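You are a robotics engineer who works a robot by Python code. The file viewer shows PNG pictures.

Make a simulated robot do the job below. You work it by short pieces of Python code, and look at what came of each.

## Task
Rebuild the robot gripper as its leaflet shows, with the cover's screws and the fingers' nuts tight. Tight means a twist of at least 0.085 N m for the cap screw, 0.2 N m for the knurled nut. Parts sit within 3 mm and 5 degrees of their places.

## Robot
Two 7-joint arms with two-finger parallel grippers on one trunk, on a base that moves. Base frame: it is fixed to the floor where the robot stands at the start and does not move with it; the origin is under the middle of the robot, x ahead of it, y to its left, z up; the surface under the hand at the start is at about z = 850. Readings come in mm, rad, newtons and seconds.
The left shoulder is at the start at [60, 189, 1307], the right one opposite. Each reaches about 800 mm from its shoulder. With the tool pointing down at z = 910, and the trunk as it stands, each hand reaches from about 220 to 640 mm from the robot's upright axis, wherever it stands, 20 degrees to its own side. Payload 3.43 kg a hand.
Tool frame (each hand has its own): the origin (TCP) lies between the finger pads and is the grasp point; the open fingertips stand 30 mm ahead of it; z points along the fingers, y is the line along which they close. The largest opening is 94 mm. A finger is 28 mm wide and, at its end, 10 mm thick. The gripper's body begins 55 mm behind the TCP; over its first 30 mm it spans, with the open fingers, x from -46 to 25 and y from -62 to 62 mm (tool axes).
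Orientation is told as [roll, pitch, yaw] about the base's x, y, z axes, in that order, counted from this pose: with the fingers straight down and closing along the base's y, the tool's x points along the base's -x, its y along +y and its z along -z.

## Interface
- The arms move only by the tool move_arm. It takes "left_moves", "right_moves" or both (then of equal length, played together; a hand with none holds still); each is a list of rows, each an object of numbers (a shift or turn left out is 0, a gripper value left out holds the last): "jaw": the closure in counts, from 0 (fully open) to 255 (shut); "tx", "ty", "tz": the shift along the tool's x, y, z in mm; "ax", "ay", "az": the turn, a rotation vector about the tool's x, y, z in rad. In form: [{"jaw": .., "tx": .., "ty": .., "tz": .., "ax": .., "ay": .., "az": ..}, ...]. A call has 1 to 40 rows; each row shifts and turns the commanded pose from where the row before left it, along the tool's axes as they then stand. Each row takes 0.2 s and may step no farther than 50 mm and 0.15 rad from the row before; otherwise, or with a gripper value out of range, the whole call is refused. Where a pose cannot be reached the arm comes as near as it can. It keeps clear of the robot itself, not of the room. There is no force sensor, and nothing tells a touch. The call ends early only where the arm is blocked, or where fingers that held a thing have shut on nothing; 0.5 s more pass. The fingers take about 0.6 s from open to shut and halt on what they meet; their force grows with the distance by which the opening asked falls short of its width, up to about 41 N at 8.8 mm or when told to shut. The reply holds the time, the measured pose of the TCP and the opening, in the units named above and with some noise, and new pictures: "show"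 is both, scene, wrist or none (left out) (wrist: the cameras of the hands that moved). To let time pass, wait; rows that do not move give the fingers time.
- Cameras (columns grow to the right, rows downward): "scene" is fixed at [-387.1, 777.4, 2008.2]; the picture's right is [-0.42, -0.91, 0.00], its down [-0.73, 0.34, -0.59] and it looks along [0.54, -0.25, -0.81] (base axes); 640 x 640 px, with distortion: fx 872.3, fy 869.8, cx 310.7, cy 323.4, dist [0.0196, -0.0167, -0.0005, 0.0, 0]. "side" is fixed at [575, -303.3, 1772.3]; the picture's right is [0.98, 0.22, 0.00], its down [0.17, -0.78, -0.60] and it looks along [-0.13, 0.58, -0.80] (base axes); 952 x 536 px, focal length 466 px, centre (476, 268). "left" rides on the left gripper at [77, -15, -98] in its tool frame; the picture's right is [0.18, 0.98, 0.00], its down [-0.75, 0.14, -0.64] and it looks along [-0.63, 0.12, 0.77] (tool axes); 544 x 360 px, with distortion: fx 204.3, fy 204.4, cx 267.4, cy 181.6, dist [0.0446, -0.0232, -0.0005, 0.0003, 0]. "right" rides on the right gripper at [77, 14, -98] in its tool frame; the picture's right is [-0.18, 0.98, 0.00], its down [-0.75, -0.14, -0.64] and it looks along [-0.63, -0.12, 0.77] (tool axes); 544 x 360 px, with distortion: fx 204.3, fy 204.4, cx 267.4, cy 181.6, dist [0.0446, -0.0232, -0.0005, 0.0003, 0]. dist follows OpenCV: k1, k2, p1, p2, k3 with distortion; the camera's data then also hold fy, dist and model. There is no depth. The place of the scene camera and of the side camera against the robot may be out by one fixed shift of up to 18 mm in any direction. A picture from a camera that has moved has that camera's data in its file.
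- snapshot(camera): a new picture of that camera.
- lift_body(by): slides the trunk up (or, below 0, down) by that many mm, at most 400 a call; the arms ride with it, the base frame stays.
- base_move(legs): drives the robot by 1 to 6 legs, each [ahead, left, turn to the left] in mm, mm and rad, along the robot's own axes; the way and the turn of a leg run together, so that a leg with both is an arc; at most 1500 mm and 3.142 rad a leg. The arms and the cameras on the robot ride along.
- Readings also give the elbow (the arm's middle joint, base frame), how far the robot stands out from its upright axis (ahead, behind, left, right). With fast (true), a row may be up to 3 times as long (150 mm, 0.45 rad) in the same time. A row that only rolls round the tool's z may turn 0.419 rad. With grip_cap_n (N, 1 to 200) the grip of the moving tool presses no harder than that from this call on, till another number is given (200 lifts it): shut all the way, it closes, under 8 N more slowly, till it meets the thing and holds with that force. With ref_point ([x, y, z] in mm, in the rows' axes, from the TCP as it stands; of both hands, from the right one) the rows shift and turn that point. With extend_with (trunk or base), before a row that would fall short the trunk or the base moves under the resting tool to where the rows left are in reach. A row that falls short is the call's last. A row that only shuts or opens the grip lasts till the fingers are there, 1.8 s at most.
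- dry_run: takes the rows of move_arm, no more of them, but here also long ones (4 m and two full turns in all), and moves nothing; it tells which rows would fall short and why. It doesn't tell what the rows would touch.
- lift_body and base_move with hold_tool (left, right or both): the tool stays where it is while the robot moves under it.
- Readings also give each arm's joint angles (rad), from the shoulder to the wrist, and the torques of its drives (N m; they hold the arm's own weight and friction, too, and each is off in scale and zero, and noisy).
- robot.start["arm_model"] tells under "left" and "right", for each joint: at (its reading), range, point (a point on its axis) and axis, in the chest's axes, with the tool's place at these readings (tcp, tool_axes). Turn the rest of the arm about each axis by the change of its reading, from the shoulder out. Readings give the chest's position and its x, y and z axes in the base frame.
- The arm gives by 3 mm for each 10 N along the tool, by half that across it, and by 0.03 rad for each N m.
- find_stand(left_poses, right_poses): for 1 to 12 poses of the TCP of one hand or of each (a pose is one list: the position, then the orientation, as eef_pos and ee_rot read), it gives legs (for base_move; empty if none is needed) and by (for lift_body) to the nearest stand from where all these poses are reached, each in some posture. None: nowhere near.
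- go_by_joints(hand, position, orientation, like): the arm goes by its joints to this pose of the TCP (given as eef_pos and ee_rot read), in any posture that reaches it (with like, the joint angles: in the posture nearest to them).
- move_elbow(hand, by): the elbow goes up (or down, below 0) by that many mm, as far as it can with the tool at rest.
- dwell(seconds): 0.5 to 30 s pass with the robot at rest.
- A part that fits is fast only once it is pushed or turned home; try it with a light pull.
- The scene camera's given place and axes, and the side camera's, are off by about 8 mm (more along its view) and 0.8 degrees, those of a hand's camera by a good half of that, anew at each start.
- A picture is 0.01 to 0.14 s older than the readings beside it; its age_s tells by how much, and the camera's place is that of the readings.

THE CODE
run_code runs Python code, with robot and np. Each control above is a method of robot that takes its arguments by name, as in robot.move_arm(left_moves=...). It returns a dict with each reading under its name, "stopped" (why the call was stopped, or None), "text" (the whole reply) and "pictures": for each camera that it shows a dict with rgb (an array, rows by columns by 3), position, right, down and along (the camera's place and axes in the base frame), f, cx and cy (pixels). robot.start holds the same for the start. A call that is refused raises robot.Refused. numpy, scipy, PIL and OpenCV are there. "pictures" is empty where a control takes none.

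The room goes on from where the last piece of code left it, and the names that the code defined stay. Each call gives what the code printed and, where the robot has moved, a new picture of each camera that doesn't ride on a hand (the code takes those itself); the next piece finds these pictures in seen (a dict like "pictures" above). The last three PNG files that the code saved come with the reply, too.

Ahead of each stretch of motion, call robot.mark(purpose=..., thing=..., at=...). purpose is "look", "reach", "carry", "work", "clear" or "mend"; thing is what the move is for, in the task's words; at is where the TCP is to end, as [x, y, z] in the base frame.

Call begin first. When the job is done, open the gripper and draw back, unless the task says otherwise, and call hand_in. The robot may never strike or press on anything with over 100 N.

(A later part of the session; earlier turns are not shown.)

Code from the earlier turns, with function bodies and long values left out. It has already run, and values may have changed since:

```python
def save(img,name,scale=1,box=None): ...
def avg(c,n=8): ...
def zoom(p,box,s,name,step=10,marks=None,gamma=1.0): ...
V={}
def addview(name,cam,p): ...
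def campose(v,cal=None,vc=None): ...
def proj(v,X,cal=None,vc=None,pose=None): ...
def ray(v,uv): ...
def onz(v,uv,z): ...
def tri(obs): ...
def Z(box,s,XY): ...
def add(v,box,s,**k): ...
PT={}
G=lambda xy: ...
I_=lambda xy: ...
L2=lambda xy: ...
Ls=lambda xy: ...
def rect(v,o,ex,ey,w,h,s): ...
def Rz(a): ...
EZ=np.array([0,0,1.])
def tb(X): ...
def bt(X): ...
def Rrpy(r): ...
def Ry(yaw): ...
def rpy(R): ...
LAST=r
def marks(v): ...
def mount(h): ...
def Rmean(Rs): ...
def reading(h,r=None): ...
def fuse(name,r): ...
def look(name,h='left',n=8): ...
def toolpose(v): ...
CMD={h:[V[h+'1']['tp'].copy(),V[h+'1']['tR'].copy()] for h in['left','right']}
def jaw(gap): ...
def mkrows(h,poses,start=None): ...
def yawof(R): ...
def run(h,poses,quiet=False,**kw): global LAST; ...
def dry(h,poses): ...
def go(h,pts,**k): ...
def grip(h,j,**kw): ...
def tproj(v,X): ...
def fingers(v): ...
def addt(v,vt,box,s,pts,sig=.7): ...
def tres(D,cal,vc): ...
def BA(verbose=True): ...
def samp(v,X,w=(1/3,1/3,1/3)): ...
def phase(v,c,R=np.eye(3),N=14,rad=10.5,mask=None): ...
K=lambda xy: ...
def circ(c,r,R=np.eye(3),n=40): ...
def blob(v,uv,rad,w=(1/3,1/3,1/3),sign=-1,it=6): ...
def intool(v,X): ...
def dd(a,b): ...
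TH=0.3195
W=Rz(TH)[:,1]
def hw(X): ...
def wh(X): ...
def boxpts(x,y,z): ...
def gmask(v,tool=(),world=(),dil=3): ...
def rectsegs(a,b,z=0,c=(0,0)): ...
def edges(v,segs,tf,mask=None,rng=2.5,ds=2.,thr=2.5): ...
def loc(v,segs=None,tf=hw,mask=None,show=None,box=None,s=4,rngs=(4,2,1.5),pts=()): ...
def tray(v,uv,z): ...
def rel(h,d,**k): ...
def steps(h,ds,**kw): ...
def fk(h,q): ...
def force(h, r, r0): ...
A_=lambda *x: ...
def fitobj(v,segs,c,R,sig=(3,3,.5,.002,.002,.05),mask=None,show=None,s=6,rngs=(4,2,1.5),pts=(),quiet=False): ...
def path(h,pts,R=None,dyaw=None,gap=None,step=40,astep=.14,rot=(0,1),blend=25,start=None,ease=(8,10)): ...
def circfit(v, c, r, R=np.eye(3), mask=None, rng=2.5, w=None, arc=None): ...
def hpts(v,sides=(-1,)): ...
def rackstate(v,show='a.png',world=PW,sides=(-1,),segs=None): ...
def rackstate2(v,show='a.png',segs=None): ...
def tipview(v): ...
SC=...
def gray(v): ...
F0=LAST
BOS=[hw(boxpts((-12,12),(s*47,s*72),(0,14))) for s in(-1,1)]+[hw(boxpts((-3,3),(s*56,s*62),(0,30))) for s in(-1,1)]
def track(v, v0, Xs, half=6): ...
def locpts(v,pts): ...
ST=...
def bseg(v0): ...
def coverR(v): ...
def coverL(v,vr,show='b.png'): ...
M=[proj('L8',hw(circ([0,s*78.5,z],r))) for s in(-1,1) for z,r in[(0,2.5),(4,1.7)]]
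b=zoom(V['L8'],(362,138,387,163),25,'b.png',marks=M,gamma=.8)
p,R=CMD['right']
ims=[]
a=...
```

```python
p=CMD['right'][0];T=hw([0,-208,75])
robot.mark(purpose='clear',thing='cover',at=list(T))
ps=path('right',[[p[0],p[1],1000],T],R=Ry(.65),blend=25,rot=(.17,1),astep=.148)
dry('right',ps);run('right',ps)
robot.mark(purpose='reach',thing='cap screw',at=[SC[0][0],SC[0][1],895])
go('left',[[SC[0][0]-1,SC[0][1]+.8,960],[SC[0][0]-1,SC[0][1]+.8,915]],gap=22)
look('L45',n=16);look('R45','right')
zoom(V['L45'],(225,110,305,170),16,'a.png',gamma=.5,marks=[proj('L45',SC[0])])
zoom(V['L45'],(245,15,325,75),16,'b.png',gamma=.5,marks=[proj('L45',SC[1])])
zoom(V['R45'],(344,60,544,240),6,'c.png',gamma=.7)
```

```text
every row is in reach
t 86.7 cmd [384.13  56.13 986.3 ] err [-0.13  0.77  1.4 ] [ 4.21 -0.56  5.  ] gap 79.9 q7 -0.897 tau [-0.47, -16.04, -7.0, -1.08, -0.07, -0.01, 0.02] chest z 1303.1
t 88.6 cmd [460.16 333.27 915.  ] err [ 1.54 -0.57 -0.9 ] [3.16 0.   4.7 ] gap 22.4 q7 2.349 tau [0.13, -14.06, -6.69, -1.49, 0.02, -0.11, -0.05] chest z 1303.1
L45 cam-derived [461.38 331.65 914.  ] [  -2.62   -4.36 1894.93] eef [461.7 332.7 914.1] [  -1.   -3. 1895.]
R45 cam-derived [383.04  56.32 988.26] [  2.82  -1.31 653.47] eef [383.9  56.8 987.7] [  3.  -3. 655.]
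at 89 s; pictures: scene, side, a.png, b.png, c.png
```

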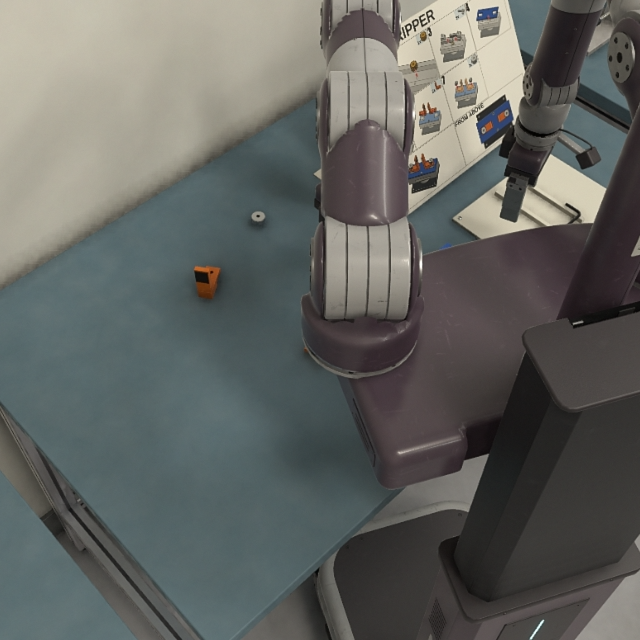

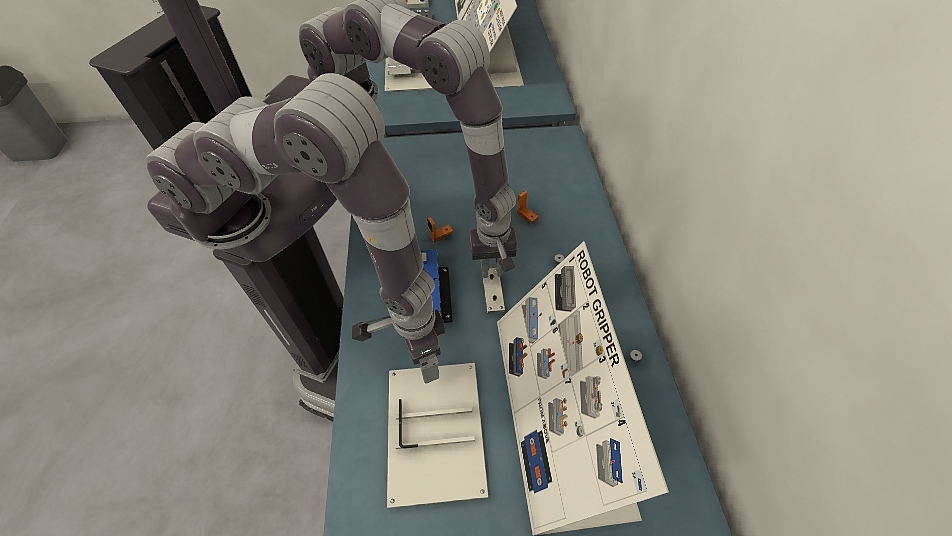

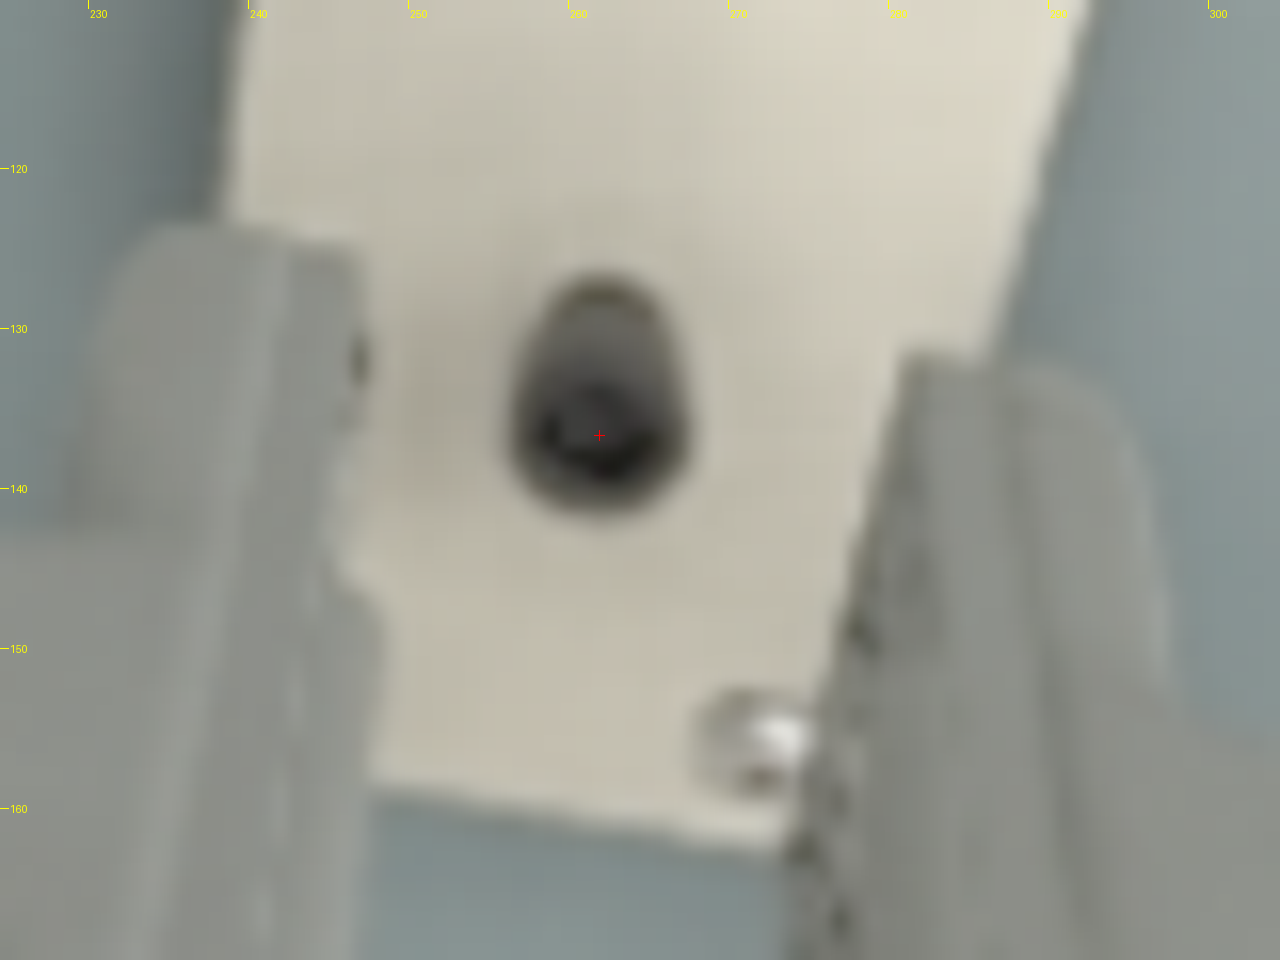

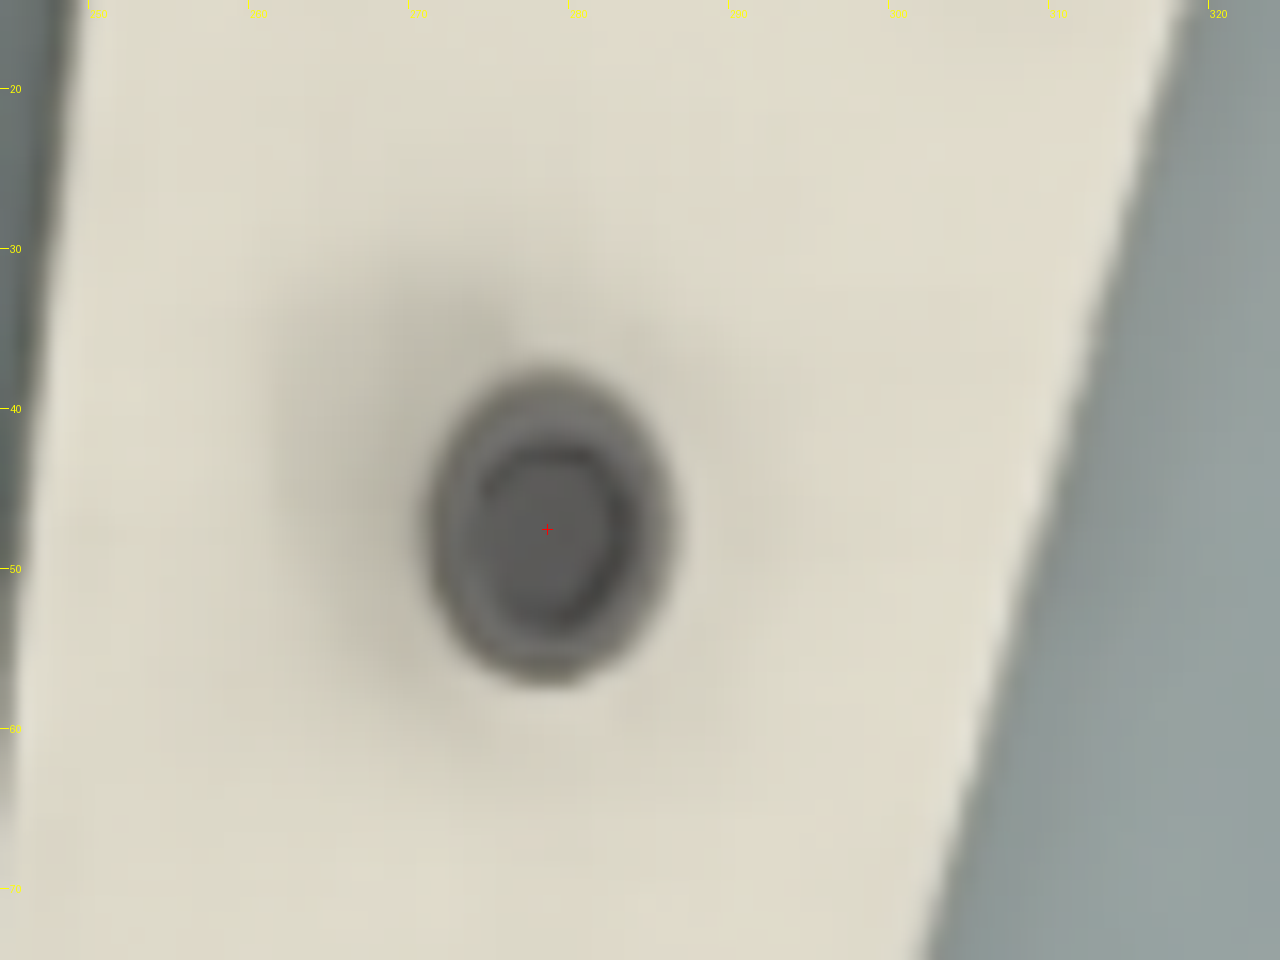

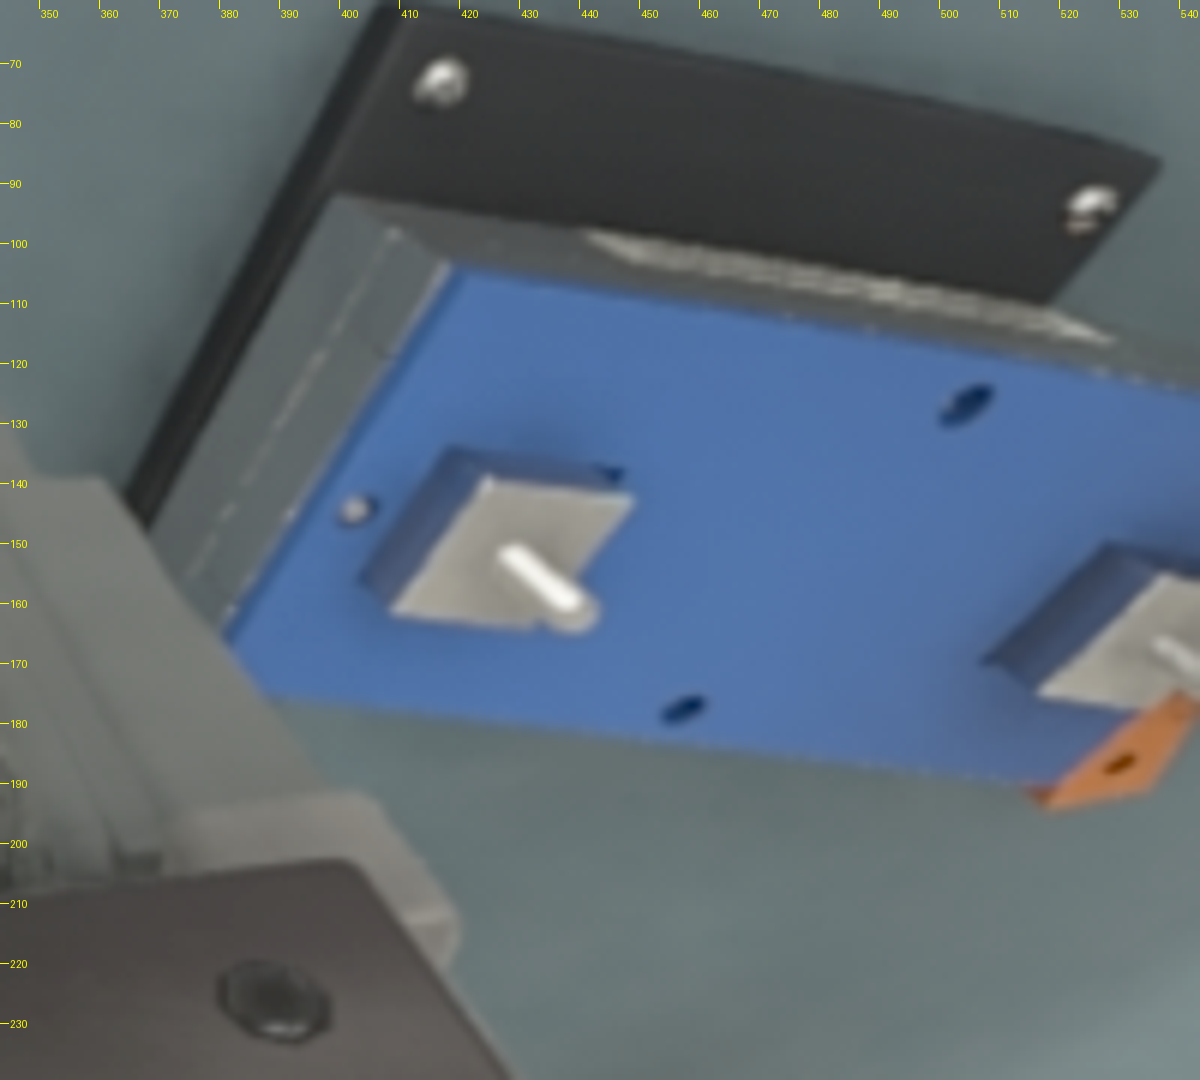

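```python
SP=np.mean([PT['S_'+s] for s in['nl','nr','fl','fr']],0);print(SP)
def sw(X): return SP+np.asarray(X,float)@Rz(TH).T
SSEG=rectsegs(20.1,60.1)
loc('L45',segs=SSEG,tf=sw,mask=gmask('L45'))
x=circfit('L45',SC[1],4.5,w=(1,1,1));print((x[1]-SP)@Rz(TH),x[2])
x0=circfit('L45',SC[0],4.5,Rz(TH),w=(1,1,1),arc=(-.1,np.pi+.1));print((x0[1]-SP)@Rz(TH),x0[2])
x1=circfit('L45',sw([0,30,0]),3,Rz(TH),w=(1,1,1),arc=(np.pi+.6,2*np.pi-.6),rng=1.5);print('hole',(x1[1]-SP)@Rz(TH),x1[2])
print(tri([('L45',x0[0]),('scene0',Z((310,215),8,(265,327))),('side0',Z((380,240),10,(1117,358)))]))
p,R=CMD['left'];q=p+R@(intool('L45',x0[1])-[0,0,25.7])
go('left',[q+[0,0,9],q],step=12,gap=18)
look('L46');loc('L46',segs=SSEG,tf=sw,mask=gmask('L46'),pts=[(x[1],circfit('L46',x[1],4.5,w=(1,1,1),rng=4)[0])])
y=circfit('L46',x0[1],4.5,Rz(TH),w=(1,1,1),arc=(-.1,np.pi+.1));print(intool('L46',y[1]),y[2])
SC=[x0[1],x[1]]
zoom(V['L46'],(225,115,305,175),14,'a.png',gamma=.5,marks=[proj('L46',circ(y[1],4.5))])
```

```text
[470.17 303.71 858.4 ]
L45 vc [ 0.48  0.17 -1.4 ] [0.17 0.27 0.15] | seg res 0:-0.03(39) 1:0.03(7) 2:-0.03(35)
  true-cmd [ 1.3  -2.04  0.21] [ 3.77 -0.37  4.72] tcp in housing [159.83  28.9    3.91] yaw rel 1.5755234354750272
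[  0.03 -30.16  10.6 ] 4.921424652718818
[ 0.03 29.94 10.95] 4.6146978765946125
hole [-0.03 29.83  0.  ] 3.3695347252412913
[461.02 332.36 869.4 ]
t 89.5 cmd [459.47 334.02 894.84] err [ 1.43 -0.02  0.26] [ 0.63 -5.06  3.71] gap 18.3 q7 2.353 tau [-0.44, -14.56, -6.42, -1.51, 0.0, -0.17, 0.0] chest z 1303.1
L46 cam-derived [458.95 332.28 895.32] [  -6.75    1.15 1894.66] eef [460.9 334.  895.1] [  -5.    1. 1894.]
L46 vc [-0.03 -0.23 -0.9 ] [ 0.31  0.25 -0.36] | seg res 0:-0.01(34) 1:0.21(1) 2:-0.05(30)
  true-cmd [ 0.83 -1.56  0.89] [ 0.58 -6.1   4.48] tcp in housing [159.11  30.42 -15.57] yaw rel 1.575269436174466
[-0.19 -0.5  26.38] 4.405906502609797
at 90 s; pictures: scene, side, a.png
```

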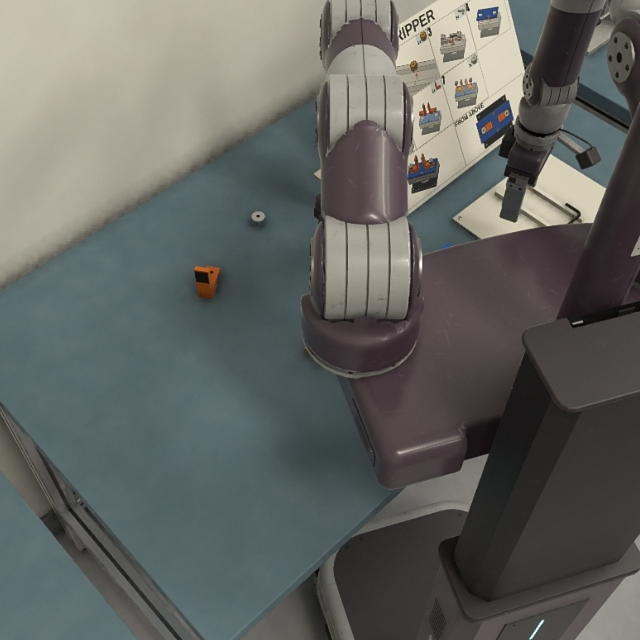

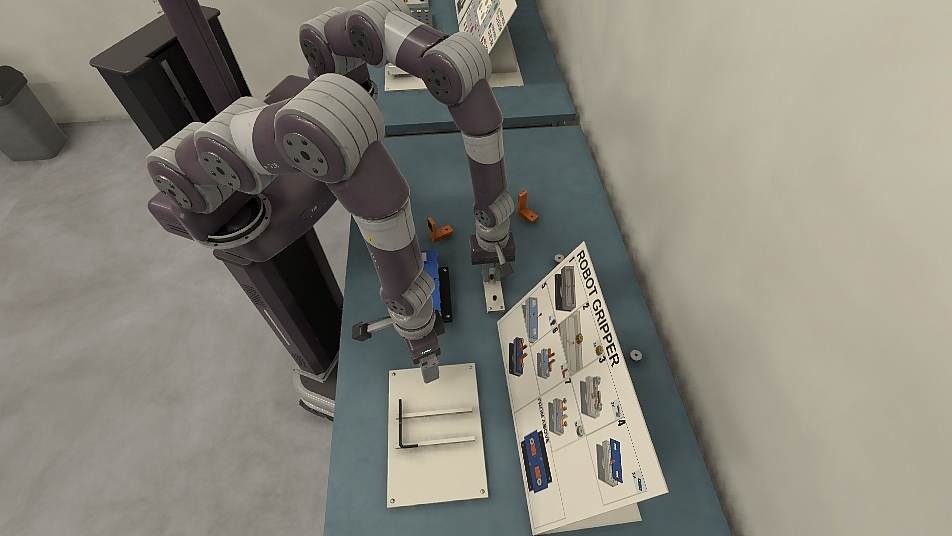

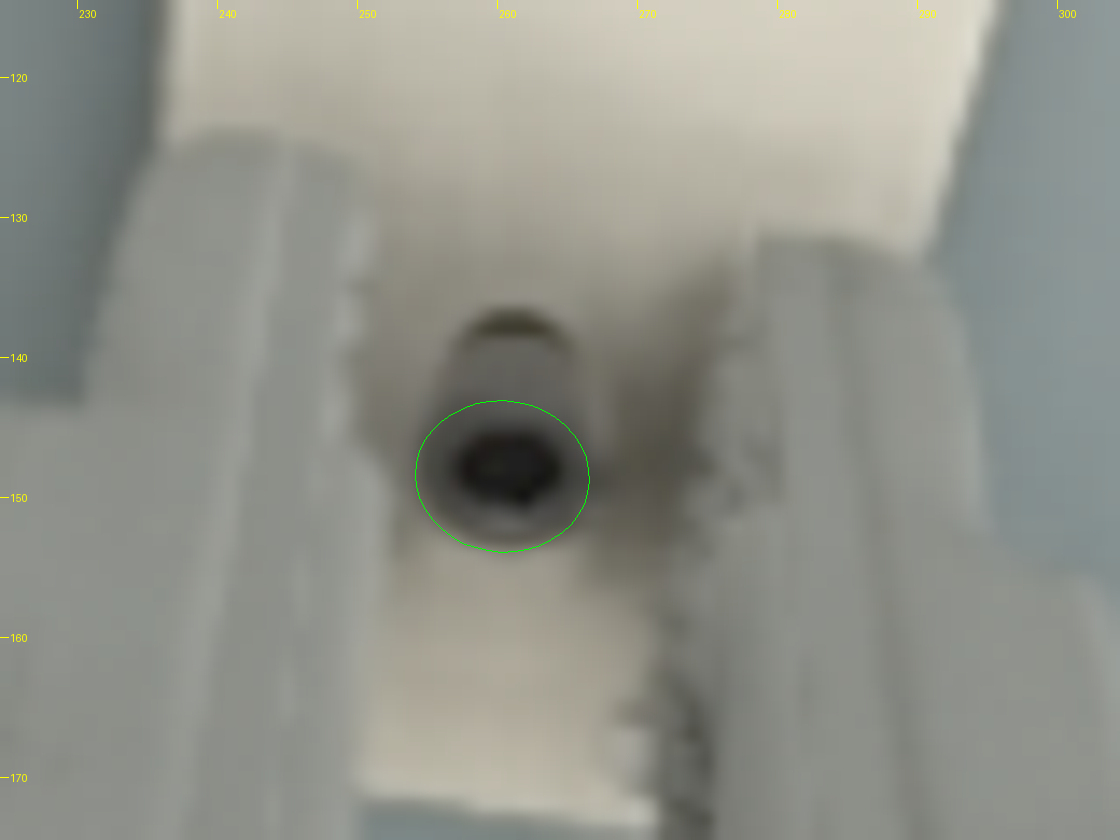

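```python
p,R=CMD['left'];p=p+R@[0,-.4,1.0]
run('left',[(p,R,None),(p,R,255),(p,R,255)],grip_cap_n=200);F0=LAST
look('L47');loc('L47',segs=SSEG,tf=sw,mask=gmask('L47'),pts=[(SC[1],circfit('L47',SC[1],4.8,w=(1,1,1),rng=4)[0])]);print(intool('L47',SC[0]))
T=hw([29,0,36])
robot.mark(purpose='carry',thing='cap screw',at=list(T))
steps('left',[[0,0,2],[0,0,4],[0,0,7]]);print(force('left',LAST,F0))
look('L48',n=16);look('R48','right',n=16)
a=zoom(V['L47'],(240,120,285,170),16,'a.png',gamma=.5);b=zoom(V['L48'],(240,120,285,170),16,'a.png',gamma=.5);save(np.hstack([a,b]),'a.png')
look('D48','side');zoom(V['D48'],(465,240,520,310),15,'c.png',gamma=.7)
```

```text
t 90.4 cmd [459.85 334.14 893.84] err [ 1.25  0.56 -0.84] [ 0.63 -5.06  1.71] gap 8.9 q7 2.353 tau [-0.08, -14.33, -6.97, -1.74, 0.01, -0.14, 0.05] chest z 1303.1
L47 cam-derived [461.14 333.1  892.88] [  -5.29    0.62 1894.09] eef [461.1 334.7 893. ] [  -5.    1. 1892.]
L47 vc [ 0.39 -0.13 -1.85] [ 0.22  0.68 -0.62] | seg res 0:-0.01(37) 2:-0.04(36)
  true-cmd [ 1.48 -1.62  0.42] [ 0.6  -5.14  3.66] tcp in housing [160.11  30.16 -17.04] yaw rel 1.574449796918346
[ 0.16  0.76 24.9 ]
t 91.5 cmd [459.85 334.14 906.84] err [-0.25  0.06  0.56] [ 0.63 -5.06  3.71] gap 8.9 q7 2.353 tau [-0.44, -14.83, -7.35, -1.4, 0.01, 0.0, 0.05] chest z 1303.1
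[ 1.15  0.09 -2.52]
L48 cam-derived [459.16 332.93 906.21] [  -6.49    2.57 1894.8 ] eef [459.6 334.2 907.4] [  -5.    1. 1894.]
R48 cam-derived [383.13  56.42 988.25] [  2.82  -1.15 653.58] eef [383.9  56.9 987.7] [  3.  -3. 655.]
at 91 s; pictures: scene, side, a.png, c.png
```

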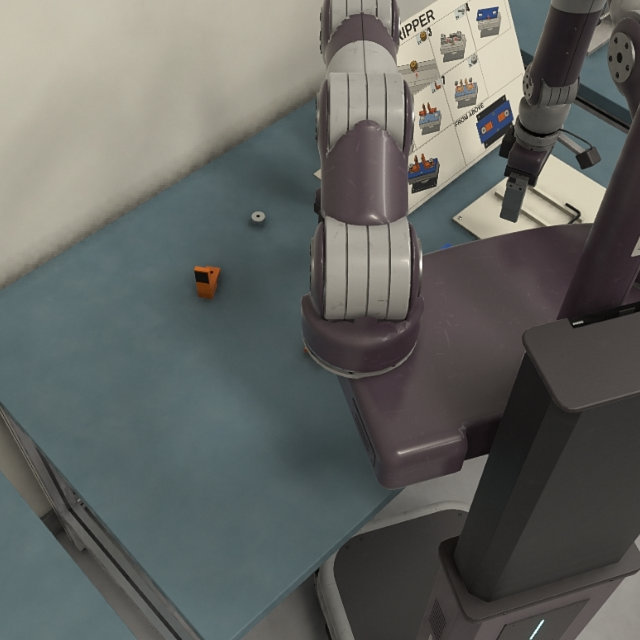

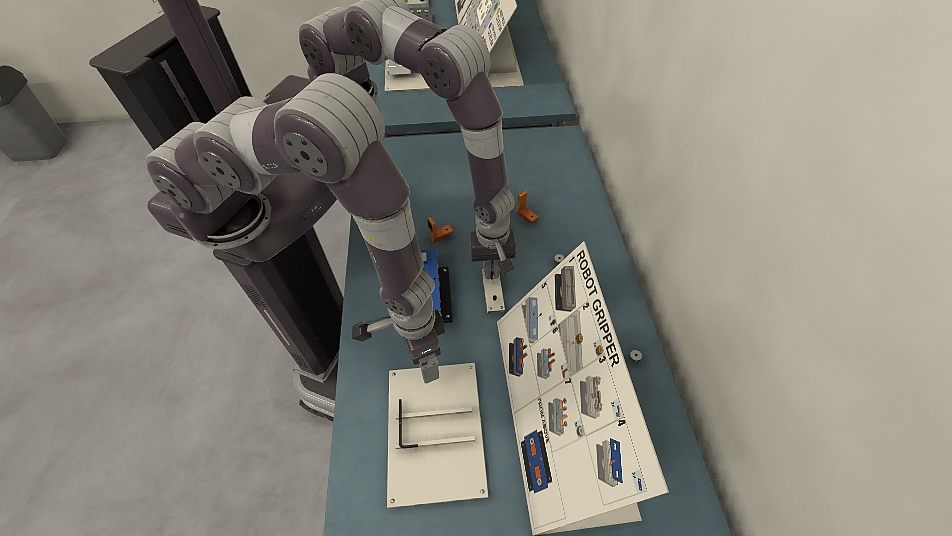

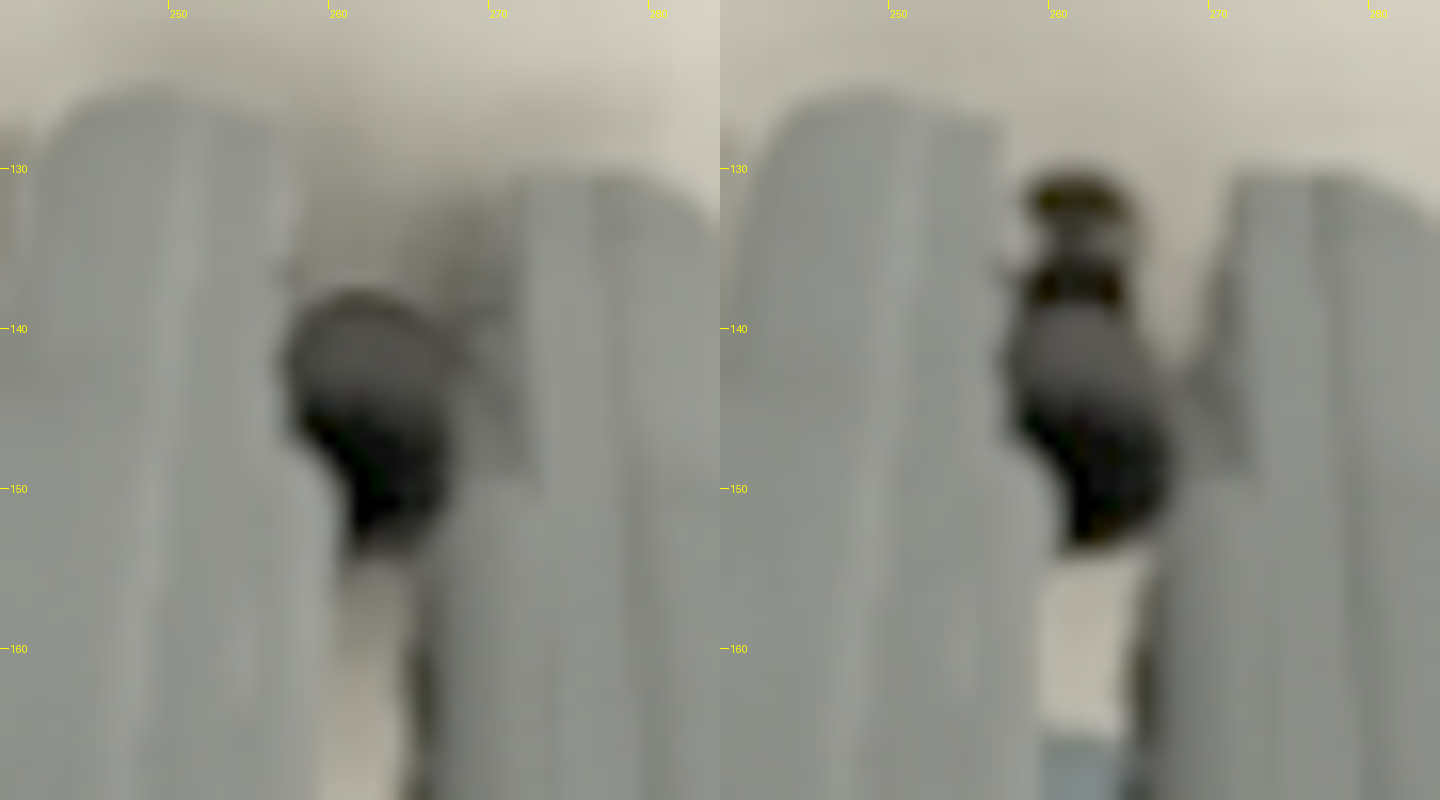

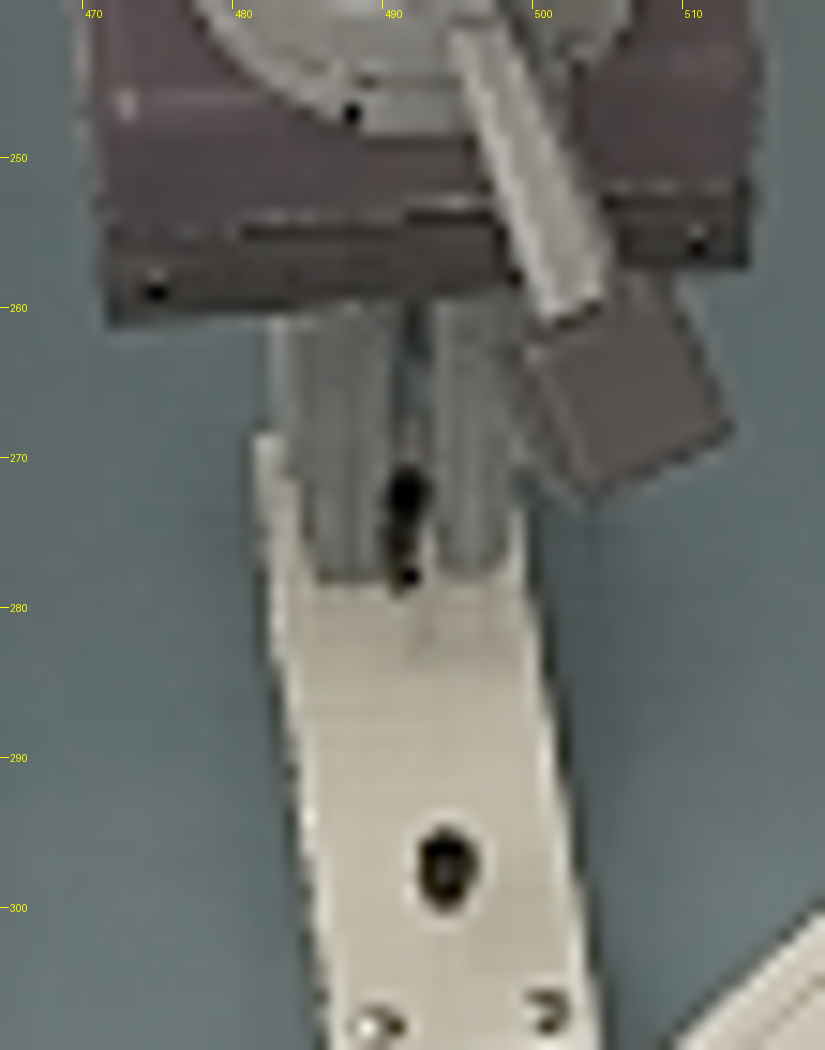

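```python
p=CMD['left'][0];T=hw([29-.5,1.5,57])
go('left',[[p[0],p[1],985],[T[0],T[1],990],T],blend=35,step=30,ease=(10,6));F0=LAST
look('L49',n=16);look('R49','right',n=16)
CT=5.0
CVS=rectsegs(35.8,84.8,CT)
def holes(v,sides): return [(hw([s*29,0,CT]),circfit(v,hw([s*29,0,CT]),3,w=(0,1,1))[0]) for s in sides]
SV=[-59.1,58.4]
BSEG=bseg(SV[0])+bseg(SV[1])
p,R=loc('L49',segs=CVS,mask=gmask('L49',world=BOS,dil=2),pts=holes('L49',(-1,)))
zoom(V['L49'],(190,0,370,220),5,'a.png',gamma=.6,marks=[proj('L49',hw(np.linspace(a,b,8))) for a,b in CVS+BSEG])
zoom(V['L49'],(240,120,285,170),16,'b.png',gamma=.5,marks=[proj('L49',hw(circ([29,0,CT],3)))])
zoom(V['R49'],(430,150,530,230),12,'c.png',gamma=.6)
```

```text
t 94.0 cmd [345.39 263.98 968.3 ] err [ 2.61 -0.98 -0.4 ] [-3.16 -0.    6.7 ] gap 8.9 q7 2.651 tau [-0.28, -12.72, -5.94, -1.29, -0.13, -0.1, 0.05] chest z 1303.1
L49 cam-derived [348.07 262.49 967.42] [   0.3     1.14 1896.5 ] eef [348.  263.  967.9] [   1.    3. 1897.]
R49 cam-derived [383.33  56.14 988.06] [  3.1   -1.35 653.49] eef [384.1  56.6 987.6] [  3.  -3. 655.]
L49 vc [ 0.81 -0.44 -0.11] [-0.06  0.29 -0.16] | seg res 0:0.02(62) 2:0.06(36) 3:-0.04(23)
  true-cmd [ 2.11 -2.   -0.84] [-2.18  0.09  6.76] tcp in housing [29.88 -1.06 56.16] yaw rel 1.5775601461832403
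at 94 s; pictures: scene, side, a.png, b.png, c.png
```

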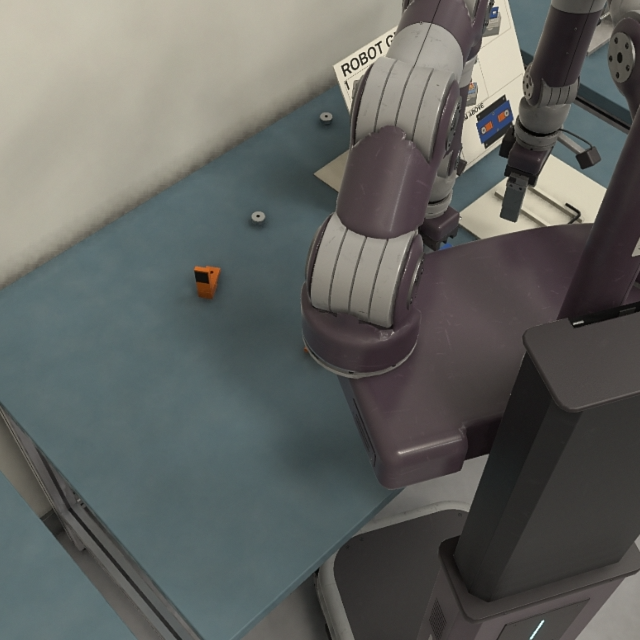

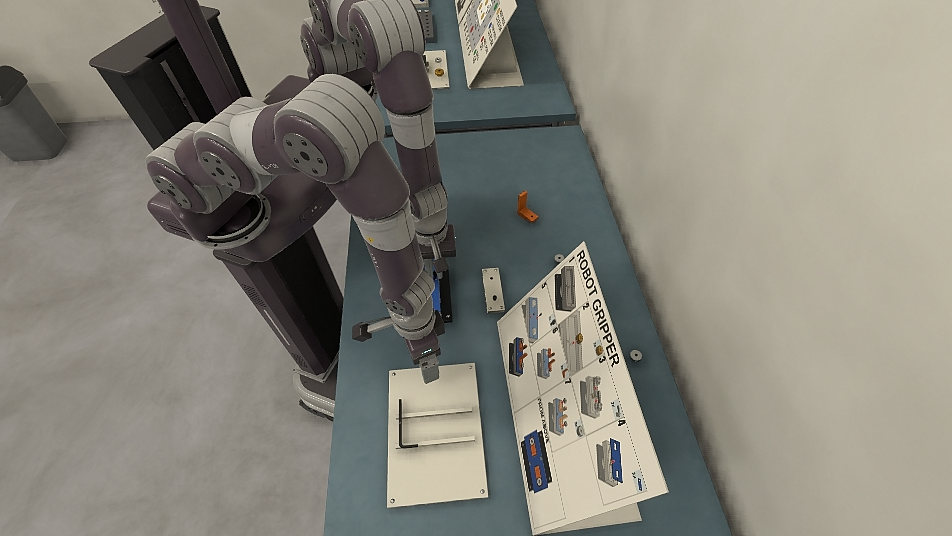

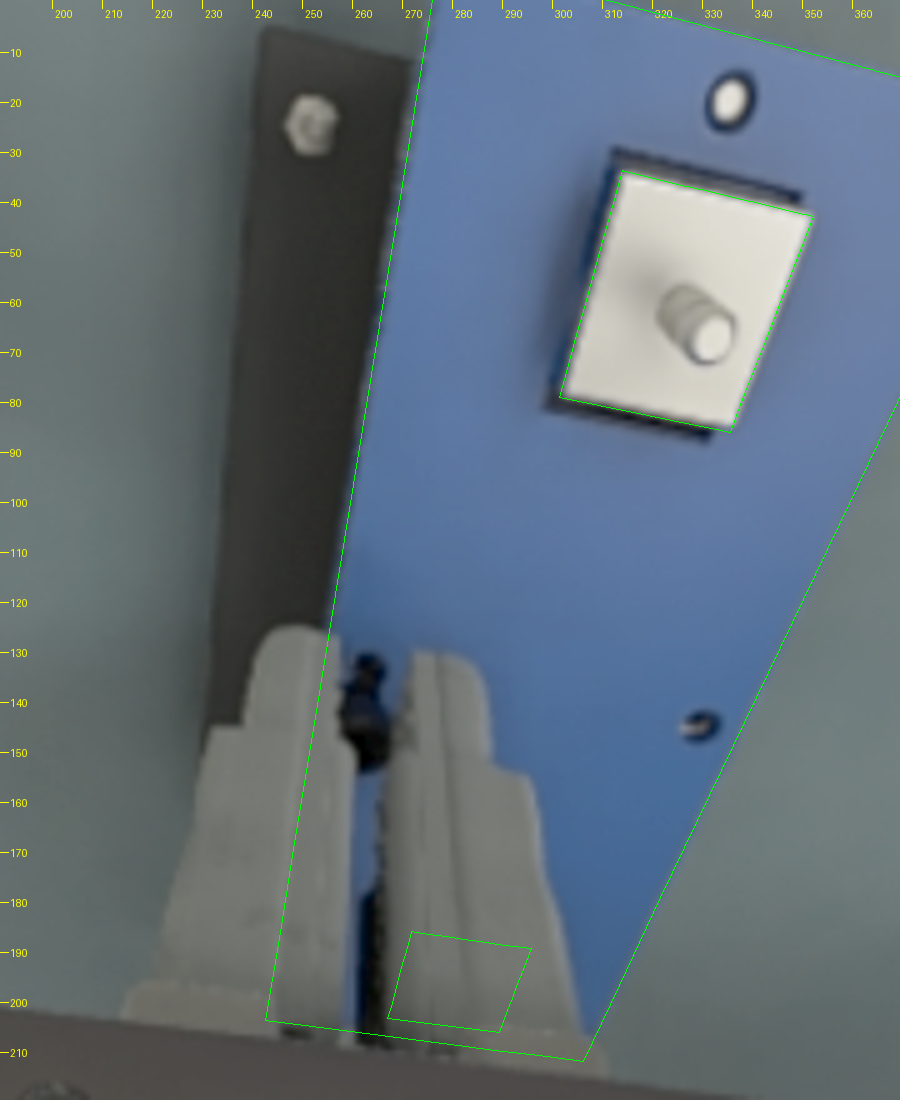

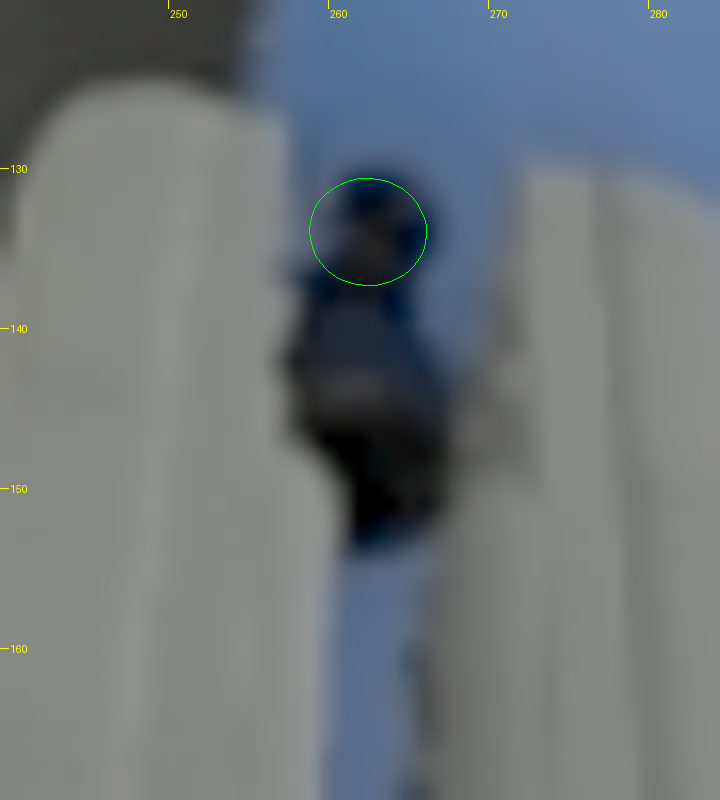

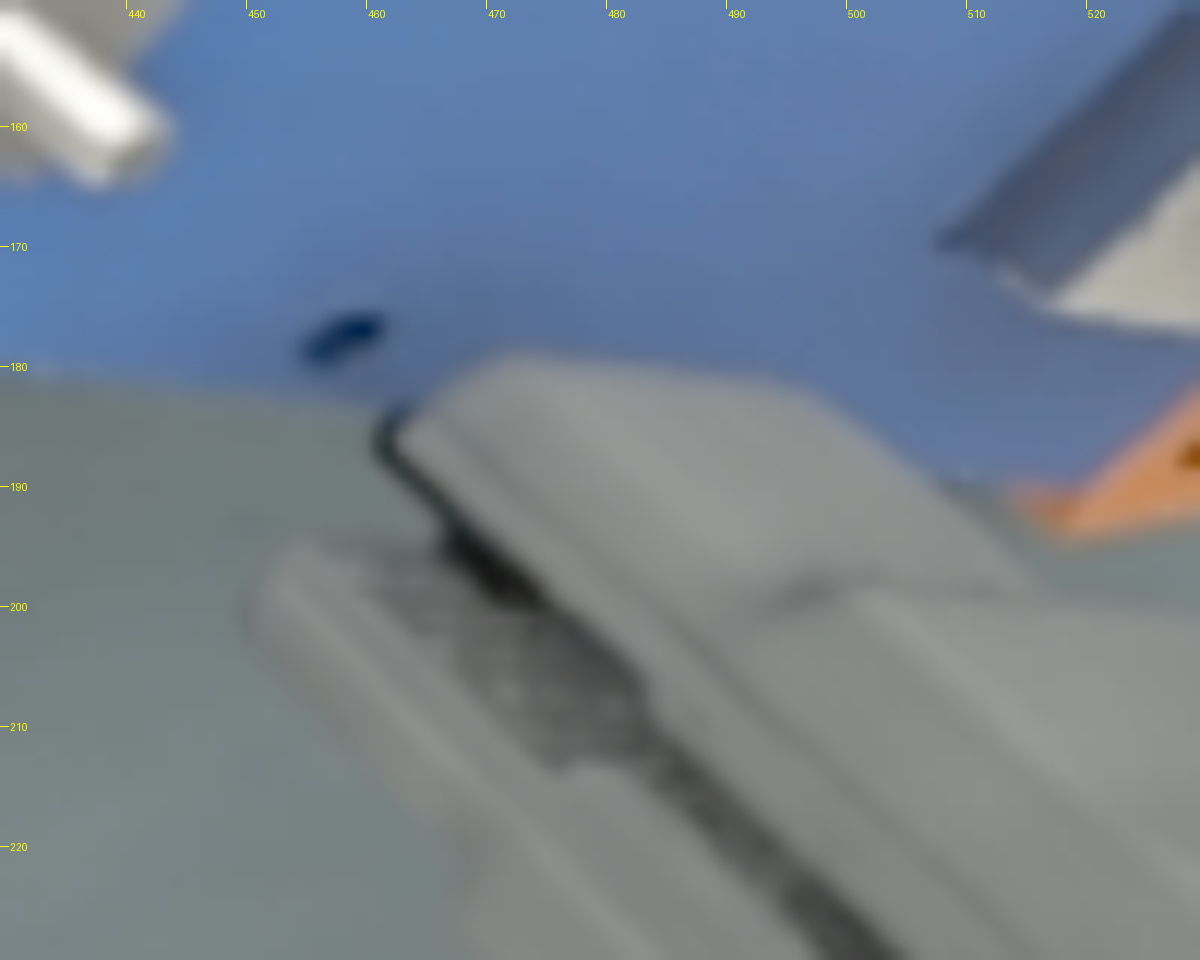

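```python
print([(z,tproj('L48',[2.2,0,z])) for z in(38,40,42,44)])
def hloc(v,sides=(-1,),segs=None):
    return loc(v,segs=CVS if segs is None else segs,mask=gmask(v,world=BOS,dil=2),pts=holes(v,sides),rngs=(3,2,1.5))
steps('left',[[-1.1,1.1,-4],[0,0,-4]])
look('L50',n=12);look('R50','right',n=12);p,R=hloc('L50');print('tip',wh(p+R@[.16,0,41]))
def scrshow(v,r,u=29,box=(430,160,500,210)):
    a=zoom(V[v],(240,120,285,170),16,'a.png',gamma=.5,marks=[proj(v,hw(circ([u,0,CT],3)))]);b=zoom(V[r],box,16,'a.png',gamma=.6);save(np.hstack([a,b]),'a.png')
scrshow('L50','R50')
```

```text
[(38, array([261.9 , 138.03])), (40, array([261.95, 136.76])), (42, array([261.99, 135.52])), (44, array([262.04, 134.3 ]))]
t 94.7 cmd [344.   264.67 960.3 ] err [ 2.3  -0.27 -0.1 ] [-1.26  0.63  4.7 ] gap 8.9 q7 2.649 tau [-0.07, -12.46, -5.92, -0.73, 0.1, -0.12, -0.07] chest z 1303.1
L50 cam-derived [345.37 264.2  959.41] [   3.57   -0.79 1895.51] eef [346.3 264.4 960.2] [   1.    1. 1895.]
R50 cam-derived [383.14  56.06 988.07] [  3.09  -1.47 653.58] eef [384.   56.5 987.6] [  3.  -3. 655.]
L50 vc [ 0.84 -1.28 -0.02] [-0.1   0.4  -0.41] | seg res 0:0.03(60) 2:0.07(34) 3:-0.09(17)
  true-cmd [ 1.55 -1.67 -1.3 ] [-0.76  2.23  5.53] tcp in housing [28.34  0.53 47.7 ] yaw rel 1.5763269633889405
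tip [28.25  0.37  6.7 ]
at 95 s; pictures: scene, side, a.png
```

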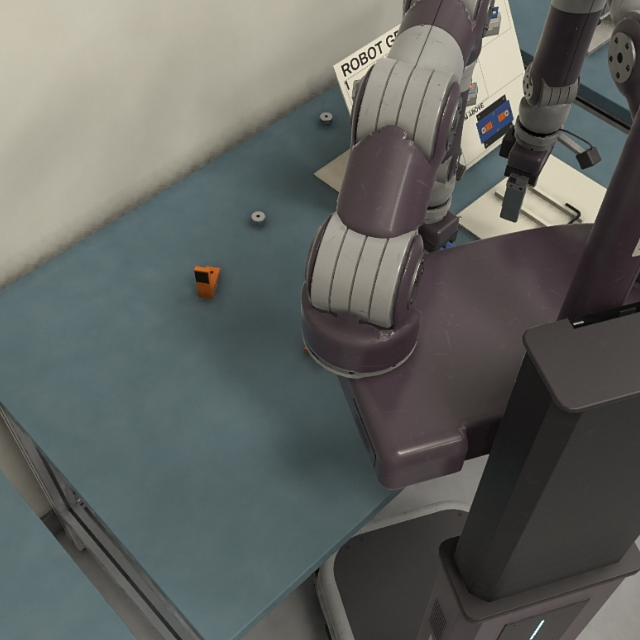

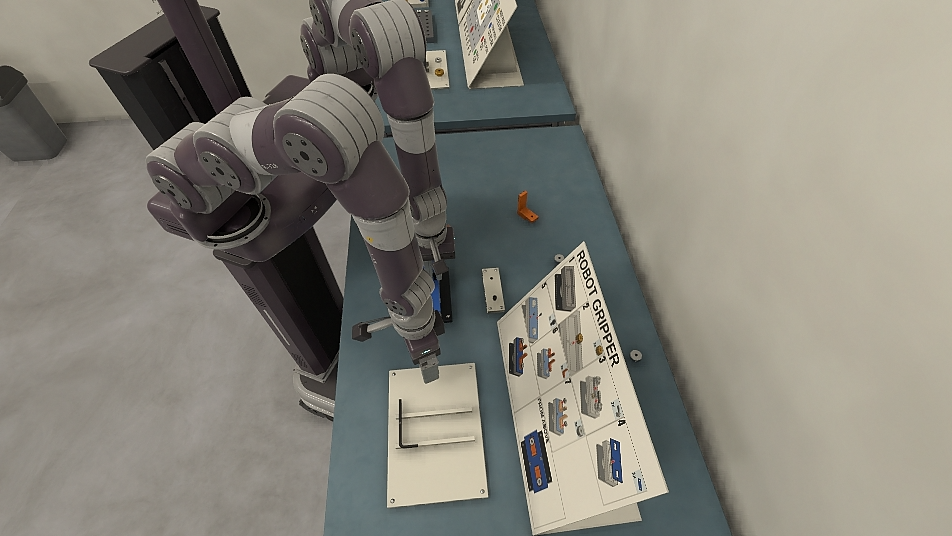

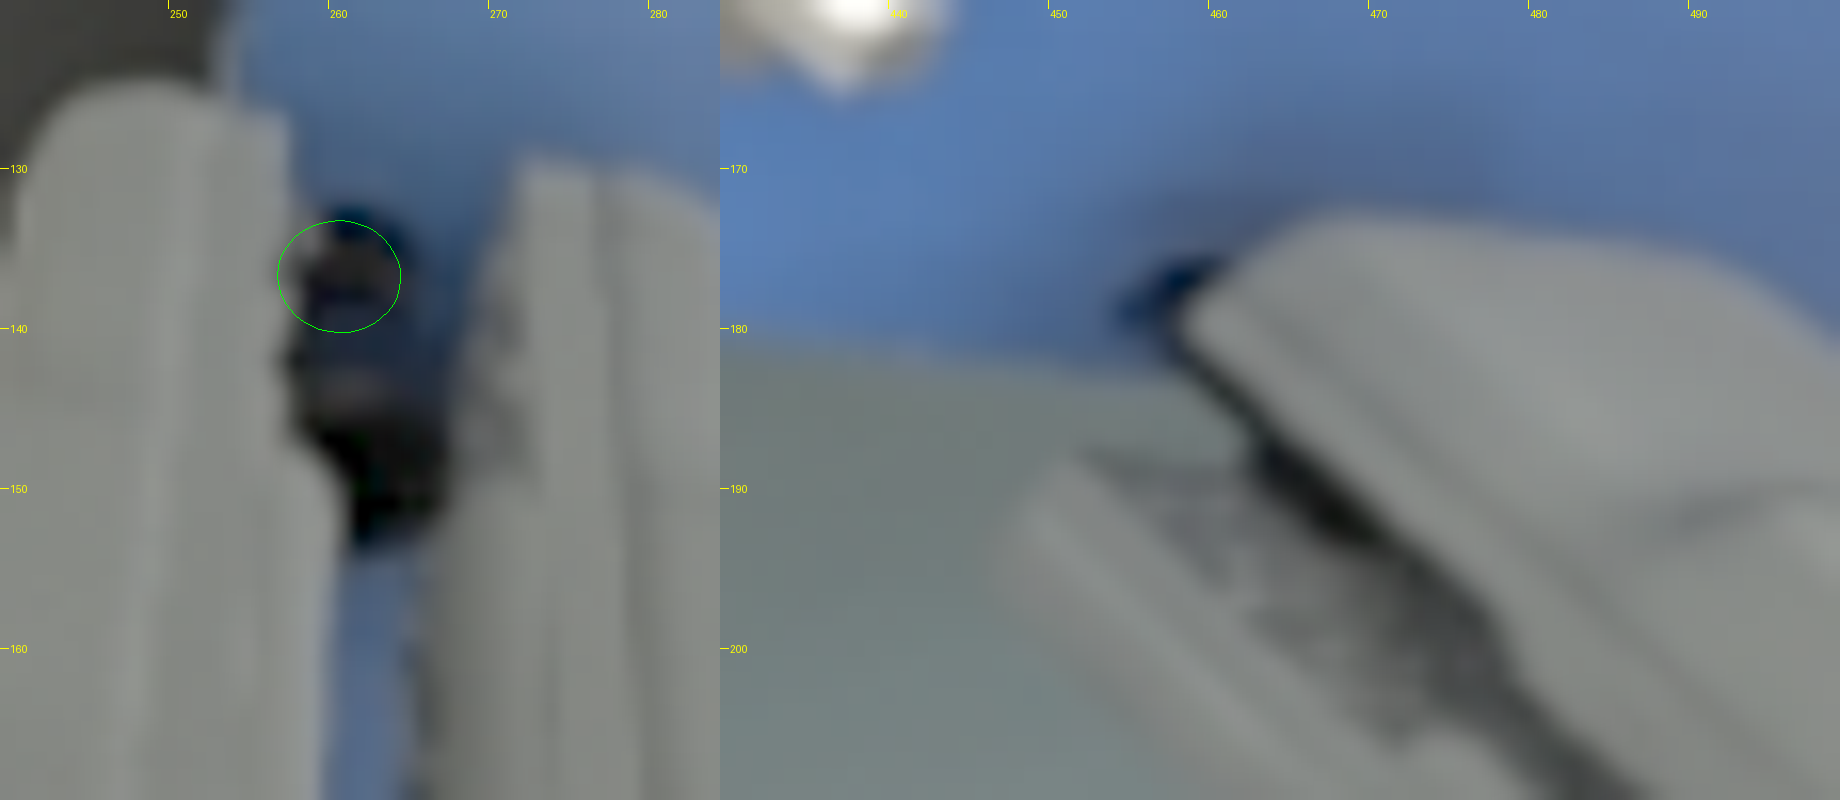

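```python
F0=LAST
steps('left',[[.45,-.55,-1],[0,0,-2],[0,0,-2.5]]);print(force('left',LAST,F0))
look('L51',n=12);look('R51','right',n=12);p,R=hloc('L51');print('tip',wh(p+R@[.16,0,41]))
scrshow('L51','R51')
```

```text
t 95.8 cmd [344.6  264.29 954.8 ] err [ 0.4  -1.49 -0.2 ] [-3.16 -0.    4.7 ] gap 8.9 q7 2.649 tau [0.4, -12.76, -6.0, -0.71, -0.04, -0.18, -0.08] chest z 1303.1
[-1.41 -0.67 -0.5 ]
L51 cam-derived [344.15 263.55 954.5 ] [   1.04    1.48 1895.95] eef [345.  262.8 954.6] [   1.    3. 1895.]
R51 cam-derived [383.14  56.06 988.17] [  3.07  -1.5  653.57] eef [383.9  56.5 987.6] [  3.  -3. 655.]
L51 vc [-0.25 -1.68  0.38] [-0.58  0.27 -2.56] | seg res 0:0.06(57) 2:0.16(31) 3:-0.05(18)
  true-cmd [ 0.65 -1.88 -1.57] [-1.24 -0.71  7.31] tcp in housing [27.88  0.06 41.93] yaw rel 1.5781103487950556
tip [27.89 -0.16  0.93]
at 96 s; pictures: scene, side, a.png
```

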